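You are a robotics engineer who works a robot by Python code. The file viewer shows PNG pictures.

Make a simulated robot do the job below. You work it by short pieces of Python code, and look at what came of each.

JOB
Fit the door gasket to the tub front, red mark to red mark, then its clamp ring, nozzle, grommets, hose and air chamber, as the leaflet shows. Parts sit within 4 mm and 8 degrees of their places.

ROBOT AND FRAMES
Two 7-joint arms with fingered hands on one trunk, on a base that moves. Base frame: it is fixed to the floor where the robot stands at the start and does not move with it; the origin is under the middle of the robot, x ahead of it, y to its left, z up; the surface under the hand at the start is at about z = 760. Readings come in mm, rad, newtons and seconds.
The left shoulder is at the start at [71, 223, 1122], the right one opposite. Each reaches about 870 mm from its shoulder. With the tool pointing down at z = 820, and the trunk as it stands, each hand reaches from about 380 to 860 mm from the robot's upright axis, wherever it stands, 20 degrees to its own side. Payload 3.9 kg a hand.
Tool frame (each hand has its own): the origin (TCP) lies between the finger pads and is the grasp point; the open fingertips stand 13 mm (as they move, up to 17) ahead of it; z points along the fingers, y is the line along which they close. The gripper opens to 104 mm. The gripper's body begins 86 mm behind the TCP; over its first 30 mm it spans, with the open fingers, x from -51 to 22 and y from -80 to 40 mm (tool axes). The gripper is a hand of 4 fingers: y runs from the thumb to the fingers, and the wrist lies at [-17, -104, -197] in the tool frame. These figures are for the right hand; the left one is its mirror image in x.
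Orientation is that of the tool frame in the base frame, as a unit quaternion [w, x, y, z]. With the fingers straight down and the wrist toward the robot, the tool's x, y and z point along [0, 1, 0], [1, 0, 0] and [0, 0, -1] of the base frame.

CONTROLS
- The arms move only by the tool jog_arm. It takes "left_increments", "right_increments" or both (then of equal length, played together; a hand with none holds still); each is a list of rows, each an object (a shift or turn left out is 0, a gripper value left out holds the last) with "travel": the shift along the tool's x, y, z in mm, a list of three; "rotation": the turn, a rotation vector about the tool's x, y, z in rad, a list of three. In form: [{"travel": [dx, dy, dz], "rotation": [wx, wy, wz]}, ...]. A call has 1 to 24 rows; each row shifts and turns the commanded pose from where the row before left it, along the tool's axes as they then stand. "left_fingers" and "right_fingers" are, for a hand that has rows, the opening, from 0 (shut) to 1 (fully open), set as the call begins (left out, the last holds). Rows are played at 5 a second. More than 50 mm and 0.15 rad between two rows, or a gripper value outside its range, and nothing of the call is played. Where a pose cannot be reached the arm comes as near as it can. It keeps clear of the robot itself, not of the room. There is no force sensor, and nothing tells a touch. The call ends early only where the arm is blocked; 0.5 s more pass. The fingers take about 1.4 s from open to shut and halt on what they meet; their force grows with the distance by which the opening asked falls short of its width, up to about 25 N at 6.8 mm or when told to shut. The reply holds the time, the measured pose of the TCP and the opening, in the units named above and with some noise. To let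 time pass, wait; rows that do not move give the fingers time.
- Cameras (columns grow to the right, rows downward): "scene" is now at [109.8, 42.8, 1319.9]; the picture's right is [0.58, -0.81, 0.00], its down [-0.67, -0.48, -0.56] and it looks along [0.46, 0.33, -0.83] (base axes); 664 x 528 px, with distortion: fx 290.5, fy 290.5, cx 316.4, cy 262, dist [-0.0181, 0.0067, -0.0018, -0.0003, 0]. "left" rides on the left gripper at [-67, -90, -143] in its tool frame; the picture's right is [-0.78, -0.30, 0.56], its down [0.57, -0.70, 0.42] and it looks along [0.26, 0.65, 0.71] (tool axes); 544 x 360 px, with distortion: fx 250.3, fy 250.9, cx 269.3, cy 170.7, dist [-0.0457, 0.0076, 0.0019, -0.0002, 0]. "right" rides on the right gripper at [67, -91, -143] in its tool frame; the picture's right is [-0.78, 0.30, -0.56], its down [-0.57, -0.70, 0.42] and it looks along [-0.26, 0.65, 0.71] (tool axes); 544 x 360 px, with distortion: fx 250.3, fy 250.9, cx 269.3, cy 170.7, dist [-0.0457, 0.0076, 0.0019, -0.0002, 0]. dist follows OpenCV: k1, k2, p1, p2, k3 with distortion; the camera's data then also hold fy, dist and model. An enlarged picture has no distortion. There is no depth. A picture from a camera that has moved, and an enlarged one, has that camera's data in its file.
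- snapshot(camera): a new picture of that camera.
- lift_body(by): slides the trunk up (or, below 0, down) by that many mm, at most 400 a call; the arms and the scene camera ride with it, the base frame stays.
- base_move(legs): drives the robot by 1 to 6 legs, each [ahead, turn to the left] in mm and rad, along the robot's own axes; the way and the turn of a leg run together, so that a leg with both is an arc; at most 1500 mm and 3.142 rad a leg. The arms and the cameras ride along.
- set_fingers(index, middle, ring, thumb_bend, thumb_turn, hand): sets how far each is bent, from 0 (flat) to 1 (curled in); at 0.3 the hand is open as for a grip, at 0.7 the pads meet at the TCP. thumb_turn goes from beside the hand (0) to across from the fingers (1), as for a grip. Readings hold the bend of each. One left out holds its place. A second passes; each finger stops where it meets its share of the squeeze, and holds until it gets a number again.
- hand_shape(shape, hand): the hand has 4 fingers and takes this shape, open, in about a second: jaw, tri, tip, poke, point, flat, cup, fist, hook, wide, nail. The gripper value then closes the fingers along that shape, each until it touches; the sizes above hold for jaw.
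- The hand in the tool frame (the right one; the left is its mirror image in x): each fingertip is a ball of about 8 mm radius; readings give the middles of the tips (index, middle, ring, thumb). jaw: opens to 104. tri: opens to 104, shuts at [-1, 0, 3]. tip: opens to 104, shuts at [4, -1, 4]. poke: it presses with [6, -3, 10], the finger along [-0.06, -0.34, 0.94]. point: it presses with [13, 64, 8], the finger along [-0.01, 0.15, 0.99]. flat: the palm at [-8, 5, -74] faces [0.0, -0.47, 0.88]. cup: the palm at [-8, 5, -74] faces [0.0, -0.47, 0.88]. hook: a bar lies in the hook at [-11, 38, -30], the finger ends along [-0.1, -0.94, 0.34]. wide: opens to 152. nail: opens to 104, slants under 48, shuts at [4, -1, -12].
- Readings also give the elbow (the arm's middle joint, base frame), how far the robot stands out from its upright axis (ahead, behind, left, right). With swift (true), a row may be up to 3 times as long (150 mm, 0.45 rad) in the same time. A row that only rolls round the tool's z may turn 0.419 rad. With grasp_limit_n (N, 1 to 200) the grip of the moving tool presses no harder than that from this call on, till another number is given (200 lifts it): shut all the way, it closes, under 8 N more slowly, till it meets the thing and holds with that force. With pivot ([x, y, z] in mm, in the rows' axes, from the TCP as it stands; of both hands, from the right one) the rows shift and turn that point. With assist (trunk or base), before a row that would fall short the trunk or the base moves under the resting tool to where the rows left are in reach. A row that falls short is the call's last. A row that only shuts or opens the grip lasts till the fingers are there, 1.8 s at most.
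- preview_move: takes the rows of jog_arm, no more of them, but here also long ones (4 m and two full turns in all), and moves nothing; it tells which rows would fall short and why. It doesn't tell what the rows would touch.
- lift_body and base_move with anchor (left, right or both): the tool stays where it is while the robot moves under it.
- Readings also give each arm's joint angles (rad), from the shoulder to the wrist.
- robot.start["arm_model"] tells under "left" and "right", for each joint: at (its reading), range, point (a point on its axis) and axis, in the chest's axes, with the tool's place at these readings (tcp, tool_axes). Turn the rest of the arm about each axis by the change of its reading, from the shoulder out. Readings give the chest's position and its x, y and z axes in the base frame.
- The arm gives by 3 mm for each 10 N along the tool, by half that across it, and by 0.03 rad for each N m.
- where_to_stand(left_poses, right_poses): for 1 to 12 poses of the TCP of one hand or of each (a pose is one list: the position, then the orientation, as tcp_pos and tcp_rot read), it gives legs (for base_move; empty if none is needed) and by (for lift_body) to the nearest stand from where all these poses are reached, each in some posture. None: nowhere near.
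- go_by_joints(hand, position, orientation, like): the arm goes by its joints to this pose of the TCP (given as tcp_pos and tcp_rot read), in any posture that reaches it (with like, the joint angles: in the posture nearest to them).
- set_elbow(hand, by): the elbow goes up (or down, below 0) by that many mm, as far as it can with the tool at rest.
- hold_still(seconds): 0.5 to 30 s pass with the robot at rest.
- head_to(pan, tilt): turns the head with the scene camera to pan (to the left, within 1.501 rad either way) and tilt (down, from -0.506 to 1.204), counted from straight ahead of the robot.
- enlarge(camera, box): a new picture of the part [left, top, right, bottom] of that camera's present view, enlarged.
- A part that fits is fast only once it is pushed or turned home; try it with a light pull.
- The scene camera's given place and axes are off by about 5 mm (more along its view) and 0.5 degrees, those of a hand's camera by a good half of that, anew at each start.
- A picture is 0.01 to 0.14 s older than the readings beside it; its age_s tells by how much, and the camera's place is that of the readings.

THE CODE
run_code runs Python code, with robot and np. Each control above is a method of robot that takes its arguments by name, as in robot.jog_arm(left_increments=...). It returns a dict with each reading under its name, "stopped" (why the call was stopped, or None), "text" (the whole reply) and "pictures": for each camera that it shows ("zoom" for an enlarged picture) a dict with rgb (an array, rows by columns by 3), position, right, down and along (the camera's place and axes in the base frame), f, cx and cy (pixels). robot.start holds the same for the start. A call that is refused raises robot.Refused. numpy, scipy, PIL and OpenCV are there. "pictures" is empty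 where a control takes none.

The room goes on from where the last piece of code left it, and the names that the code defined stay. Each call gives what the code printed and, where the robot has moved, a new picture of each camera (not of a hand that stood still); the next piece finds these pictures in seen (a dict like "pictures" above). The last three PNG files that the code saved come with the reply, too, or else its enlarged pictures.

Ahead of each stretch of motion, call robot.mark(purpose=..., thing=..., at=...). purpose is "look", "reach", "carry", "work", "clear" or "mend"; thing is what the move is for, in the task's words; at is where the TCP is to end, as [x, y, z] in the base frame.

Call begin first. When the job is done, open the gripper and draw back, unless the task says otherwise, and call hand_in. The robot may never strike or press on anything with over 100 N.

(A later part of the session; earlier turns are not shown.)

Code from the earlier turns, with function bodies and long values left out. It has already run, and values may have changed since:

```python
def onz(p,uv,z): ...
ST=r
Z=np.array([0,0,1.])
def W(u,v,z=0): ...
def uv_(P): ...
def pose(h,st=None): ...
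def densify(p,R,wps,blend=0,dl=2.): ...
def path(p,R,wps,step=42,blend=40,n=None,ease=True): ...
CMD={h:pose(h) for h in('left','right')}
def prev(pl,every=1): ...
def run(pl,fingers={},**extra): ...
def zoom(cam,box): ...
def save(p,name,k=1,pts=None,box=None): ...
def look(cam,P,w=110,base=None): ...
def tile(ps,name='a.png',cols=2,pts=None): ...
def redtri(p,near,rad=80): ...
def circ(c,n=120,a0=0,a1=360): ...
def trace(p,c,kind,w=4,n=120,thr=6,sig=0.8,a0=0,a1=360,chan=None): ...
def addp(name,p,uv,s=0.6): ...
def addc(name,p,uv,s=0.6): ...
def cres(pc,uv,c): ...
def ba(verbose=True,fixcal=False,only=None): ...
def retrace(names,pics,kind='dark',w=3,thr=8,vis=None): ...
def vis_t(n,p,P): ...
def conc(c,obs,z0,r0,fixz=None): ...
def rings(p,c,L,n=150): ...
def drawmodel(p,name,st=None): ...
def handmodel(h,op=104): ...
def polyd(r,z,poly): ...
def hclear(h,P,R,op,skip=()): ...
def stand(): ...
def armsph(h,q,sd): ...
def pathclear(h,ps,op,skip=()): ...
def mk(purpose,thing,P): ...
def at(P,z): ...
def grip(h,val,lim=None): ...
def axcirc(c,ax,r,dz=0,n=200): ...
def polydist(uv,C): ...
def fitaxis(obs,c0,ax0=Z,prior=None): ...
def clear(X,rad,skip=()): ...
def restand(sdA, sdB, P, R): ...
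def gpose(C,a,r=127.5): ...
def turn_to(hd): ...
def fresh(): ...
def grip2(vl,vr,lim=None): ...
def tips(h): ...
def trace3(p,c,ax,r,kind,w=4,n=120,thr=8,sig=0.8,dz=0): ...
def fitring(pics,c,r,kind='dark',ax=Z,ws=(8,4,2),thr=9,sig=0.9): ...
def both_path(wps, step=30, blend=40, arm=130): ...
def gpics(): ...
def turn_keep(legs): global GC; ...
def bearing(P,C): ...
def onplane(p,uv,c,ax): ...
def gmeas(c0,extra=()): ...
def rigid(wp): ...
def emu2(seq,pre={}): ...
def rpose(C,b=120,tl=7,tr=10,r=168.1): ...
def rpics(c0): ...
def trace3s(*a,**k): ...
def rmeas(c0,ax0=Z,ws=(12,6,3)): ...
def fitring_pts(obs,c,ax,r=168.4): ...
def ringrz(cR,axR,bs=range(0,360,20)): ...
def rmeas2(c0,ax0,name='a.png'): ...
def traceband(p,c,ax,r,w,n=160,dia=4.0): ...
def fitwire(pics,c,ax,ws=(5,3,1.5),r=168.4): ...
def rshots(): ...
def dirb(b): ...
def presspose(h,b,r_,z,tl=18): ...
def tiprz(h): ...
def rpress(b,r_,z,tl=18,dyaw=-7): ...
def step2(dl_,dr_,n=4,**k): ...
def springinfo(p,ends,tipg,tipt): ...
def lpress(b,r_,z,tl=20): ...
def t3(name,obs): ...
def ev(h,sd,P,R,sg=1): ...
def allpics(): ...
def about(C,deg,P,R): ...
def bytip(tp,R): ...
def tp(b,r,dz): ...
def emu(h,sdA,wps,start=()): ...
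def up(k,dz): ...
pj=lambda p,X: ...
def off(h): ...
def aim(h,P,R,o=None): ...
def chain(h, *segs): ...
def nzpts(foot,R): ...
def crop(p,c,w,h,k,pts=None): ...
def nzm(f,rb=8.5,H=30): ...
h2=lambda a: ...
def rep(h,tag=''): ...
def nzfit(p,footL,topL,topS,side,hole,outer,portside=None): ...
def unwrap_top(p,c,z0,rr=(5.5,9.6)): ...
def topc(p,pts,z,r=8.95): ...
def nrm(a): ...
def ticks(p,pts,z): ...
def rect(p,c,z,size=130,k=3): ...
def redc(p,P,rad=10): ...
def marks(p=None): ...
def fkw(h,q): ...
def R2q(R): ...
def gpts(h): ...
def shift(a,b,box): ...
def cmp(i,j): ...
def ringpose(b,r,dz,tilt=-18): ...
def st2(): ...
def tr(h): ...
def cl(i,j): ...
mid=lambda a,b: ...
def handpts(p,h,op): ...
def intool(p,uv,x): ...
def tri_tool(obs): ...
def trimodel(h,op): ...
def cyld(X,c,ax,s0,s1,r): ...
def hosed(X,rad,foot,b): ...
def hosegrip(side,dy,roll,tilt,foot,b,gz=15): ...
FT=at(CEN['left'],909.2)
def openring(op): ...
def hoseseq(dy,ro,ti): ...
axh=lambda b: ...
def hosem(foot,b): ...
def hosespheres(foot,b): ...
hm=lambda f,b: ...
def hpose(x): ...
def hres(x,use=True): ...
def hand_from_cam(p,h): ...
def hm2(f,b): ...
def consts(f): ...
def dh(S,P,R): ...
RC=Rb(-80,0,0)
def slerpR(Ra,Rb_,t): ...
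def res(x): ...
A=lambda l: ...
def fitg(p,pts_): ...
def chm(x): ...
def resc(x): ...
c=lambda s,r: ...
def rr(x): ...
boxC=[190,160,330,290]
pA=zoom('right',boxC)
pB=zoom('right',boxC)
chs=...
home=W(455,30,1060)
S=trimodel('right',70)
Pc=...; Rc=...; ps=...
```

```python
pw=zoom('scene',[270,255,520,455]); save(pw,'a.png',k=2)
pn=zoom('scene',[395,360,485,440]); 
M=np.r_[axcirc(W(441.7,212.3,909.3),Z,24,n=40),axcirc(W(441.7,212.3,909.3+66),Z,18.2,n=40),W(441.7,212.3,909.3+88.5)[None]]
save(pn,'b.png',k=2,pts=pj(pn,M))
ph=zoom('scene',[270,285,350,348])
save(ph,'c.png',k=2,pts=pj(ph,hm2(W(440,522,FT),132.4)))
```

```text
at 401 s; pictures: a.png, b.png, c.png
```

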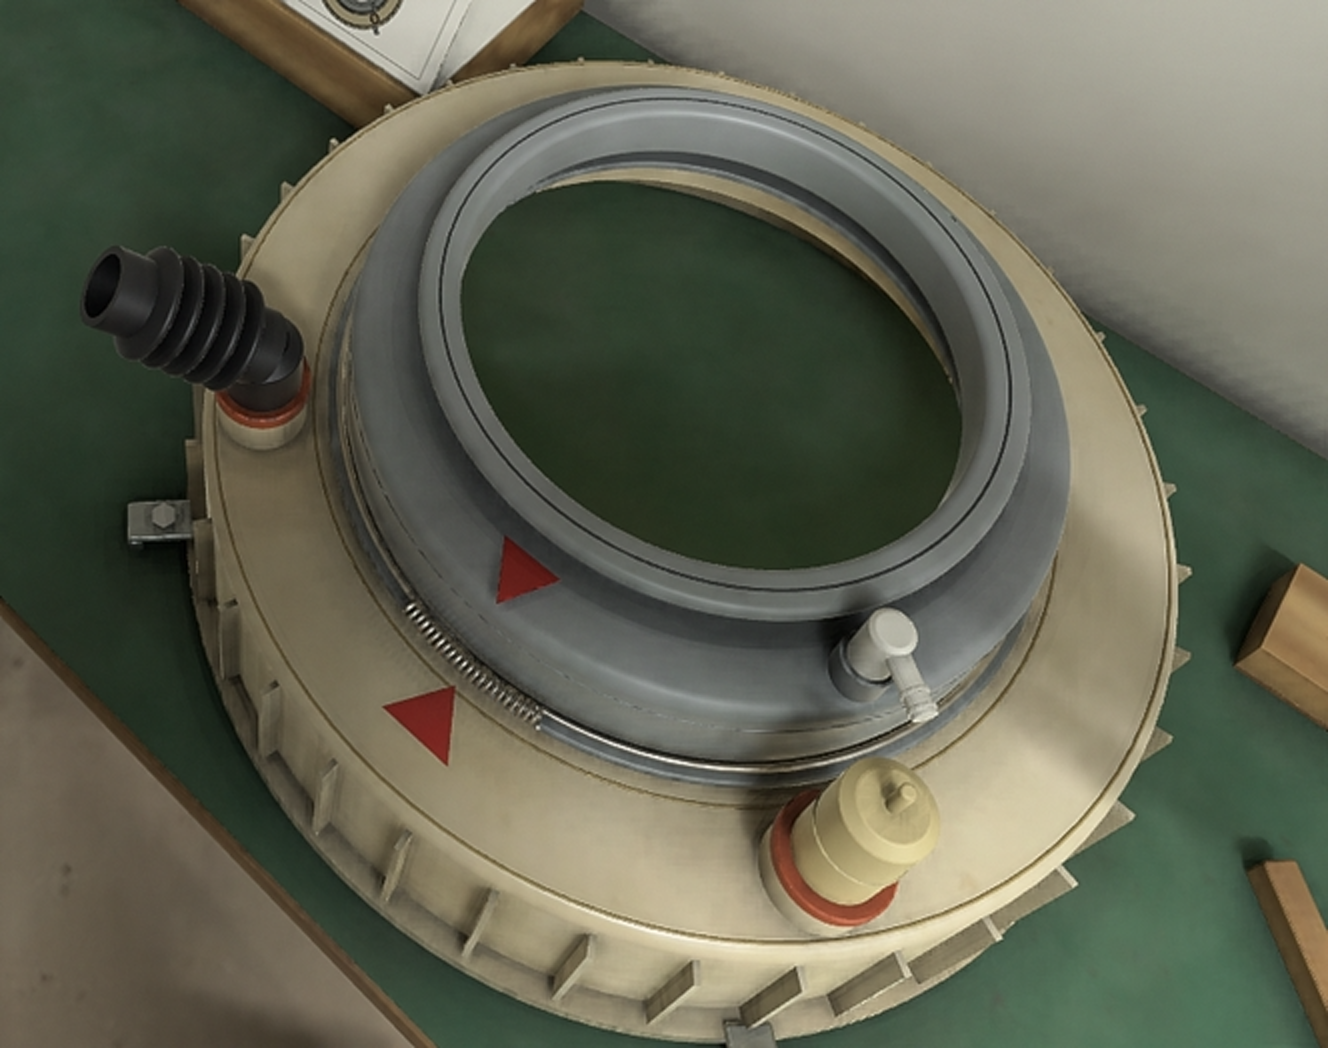

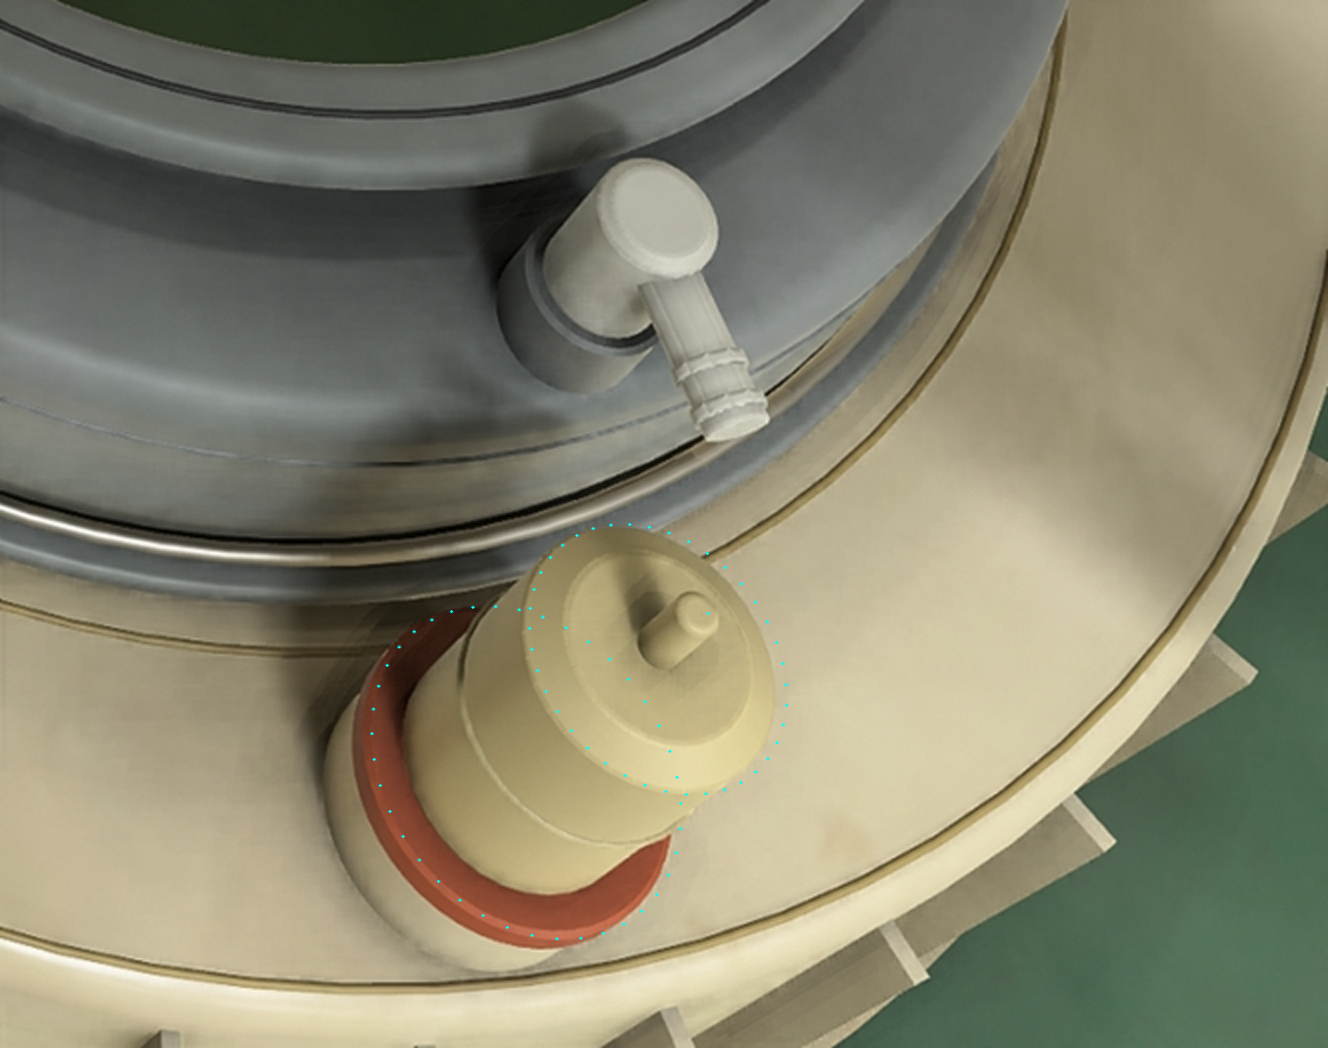

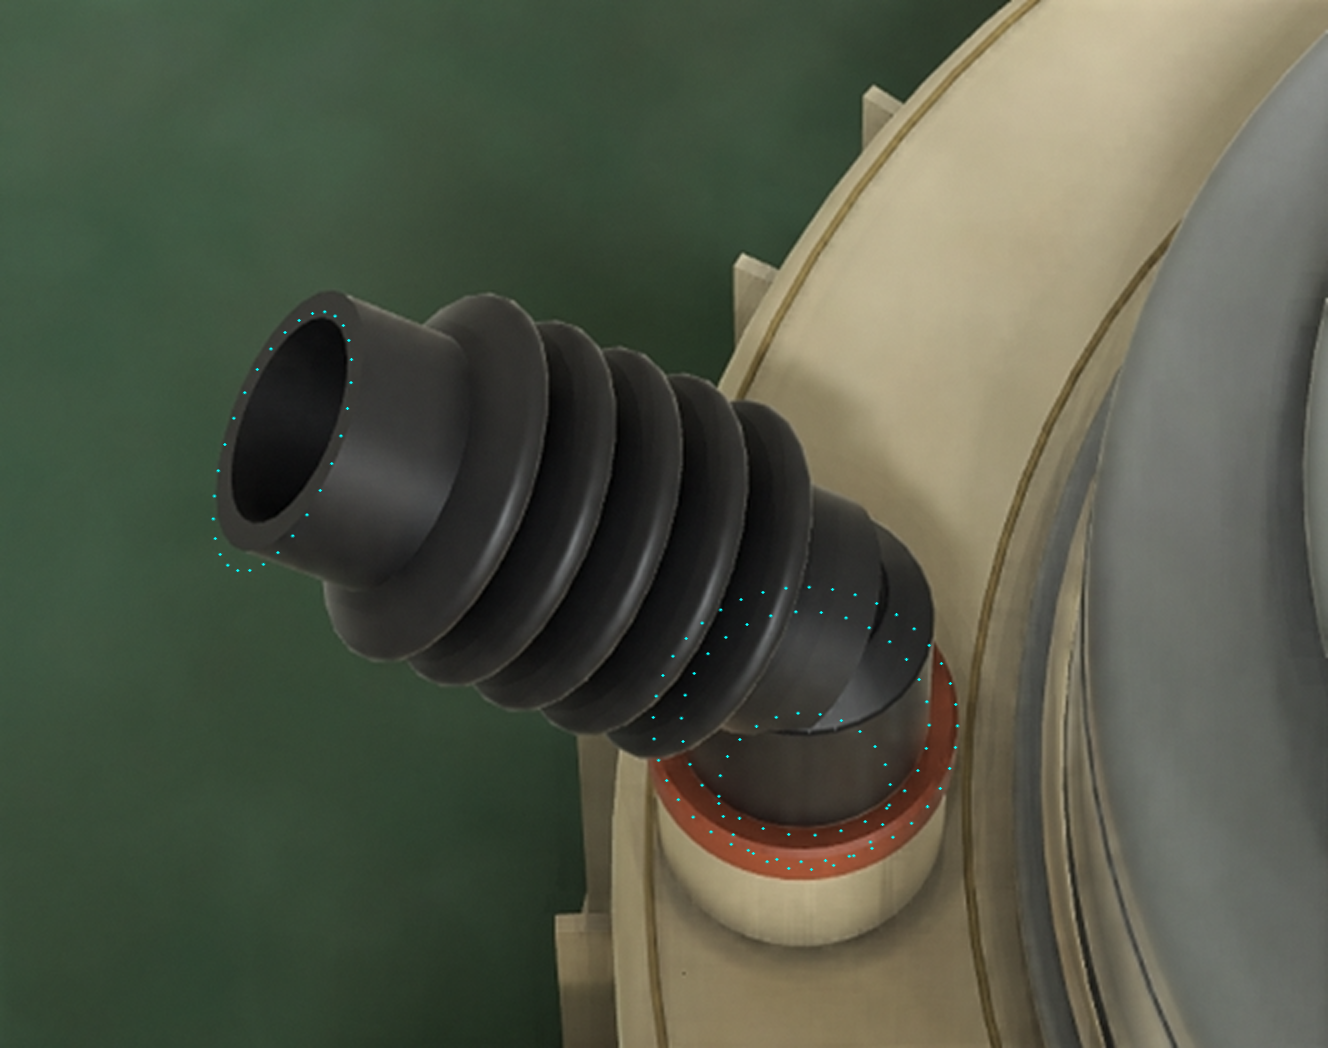

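```python
for z in (981,985):
    a=onz(pn,h2([(672,285)])[0],z); b=onz(pn,h2([(733,418)])[0],z)
    d=uv_(b)-uv_(a); print('scene',z,uv_(a).round(1),uv_(b).round(1),round(np.degrees(np.arctan2(d[1],d[0]))%360,1))
    a=onz(pB,h2([(310,147)])[0],z); b=onz(pB,h2([(470,131)])[0],z)
    d=uv_(b)-uv_(a); print('hand',z,uv_(a).round(1),uv_(b).round(1),round(np.degrees(np.arctan2(d[1],d[0]))%360,1))
print('radial',np.degrees(np.arctan2(243-368.6,494-580.2))%360)
print(ST['left_gripper_width'],ST['right_gripper_width'])
```

```text
scene 981 [487.1 239.3 981. ] [475.3 223.4 981. ] 233.5
hand 981 [485.9 233.  981. ] [474.1 218.  981. ] 231.8
scene 985 [485.  239.6 985. ] [473.3 223.8 985. ] 233.5
hand 985 [486.1 235.3 985. ] [474.7 220.8 985. ] 231.8
radial 235.53796759338945
52.2 70.2
at 401 s; pictures: none, as the robot has not moved
```

Request:
hand_in()

```text
Handed in.
```

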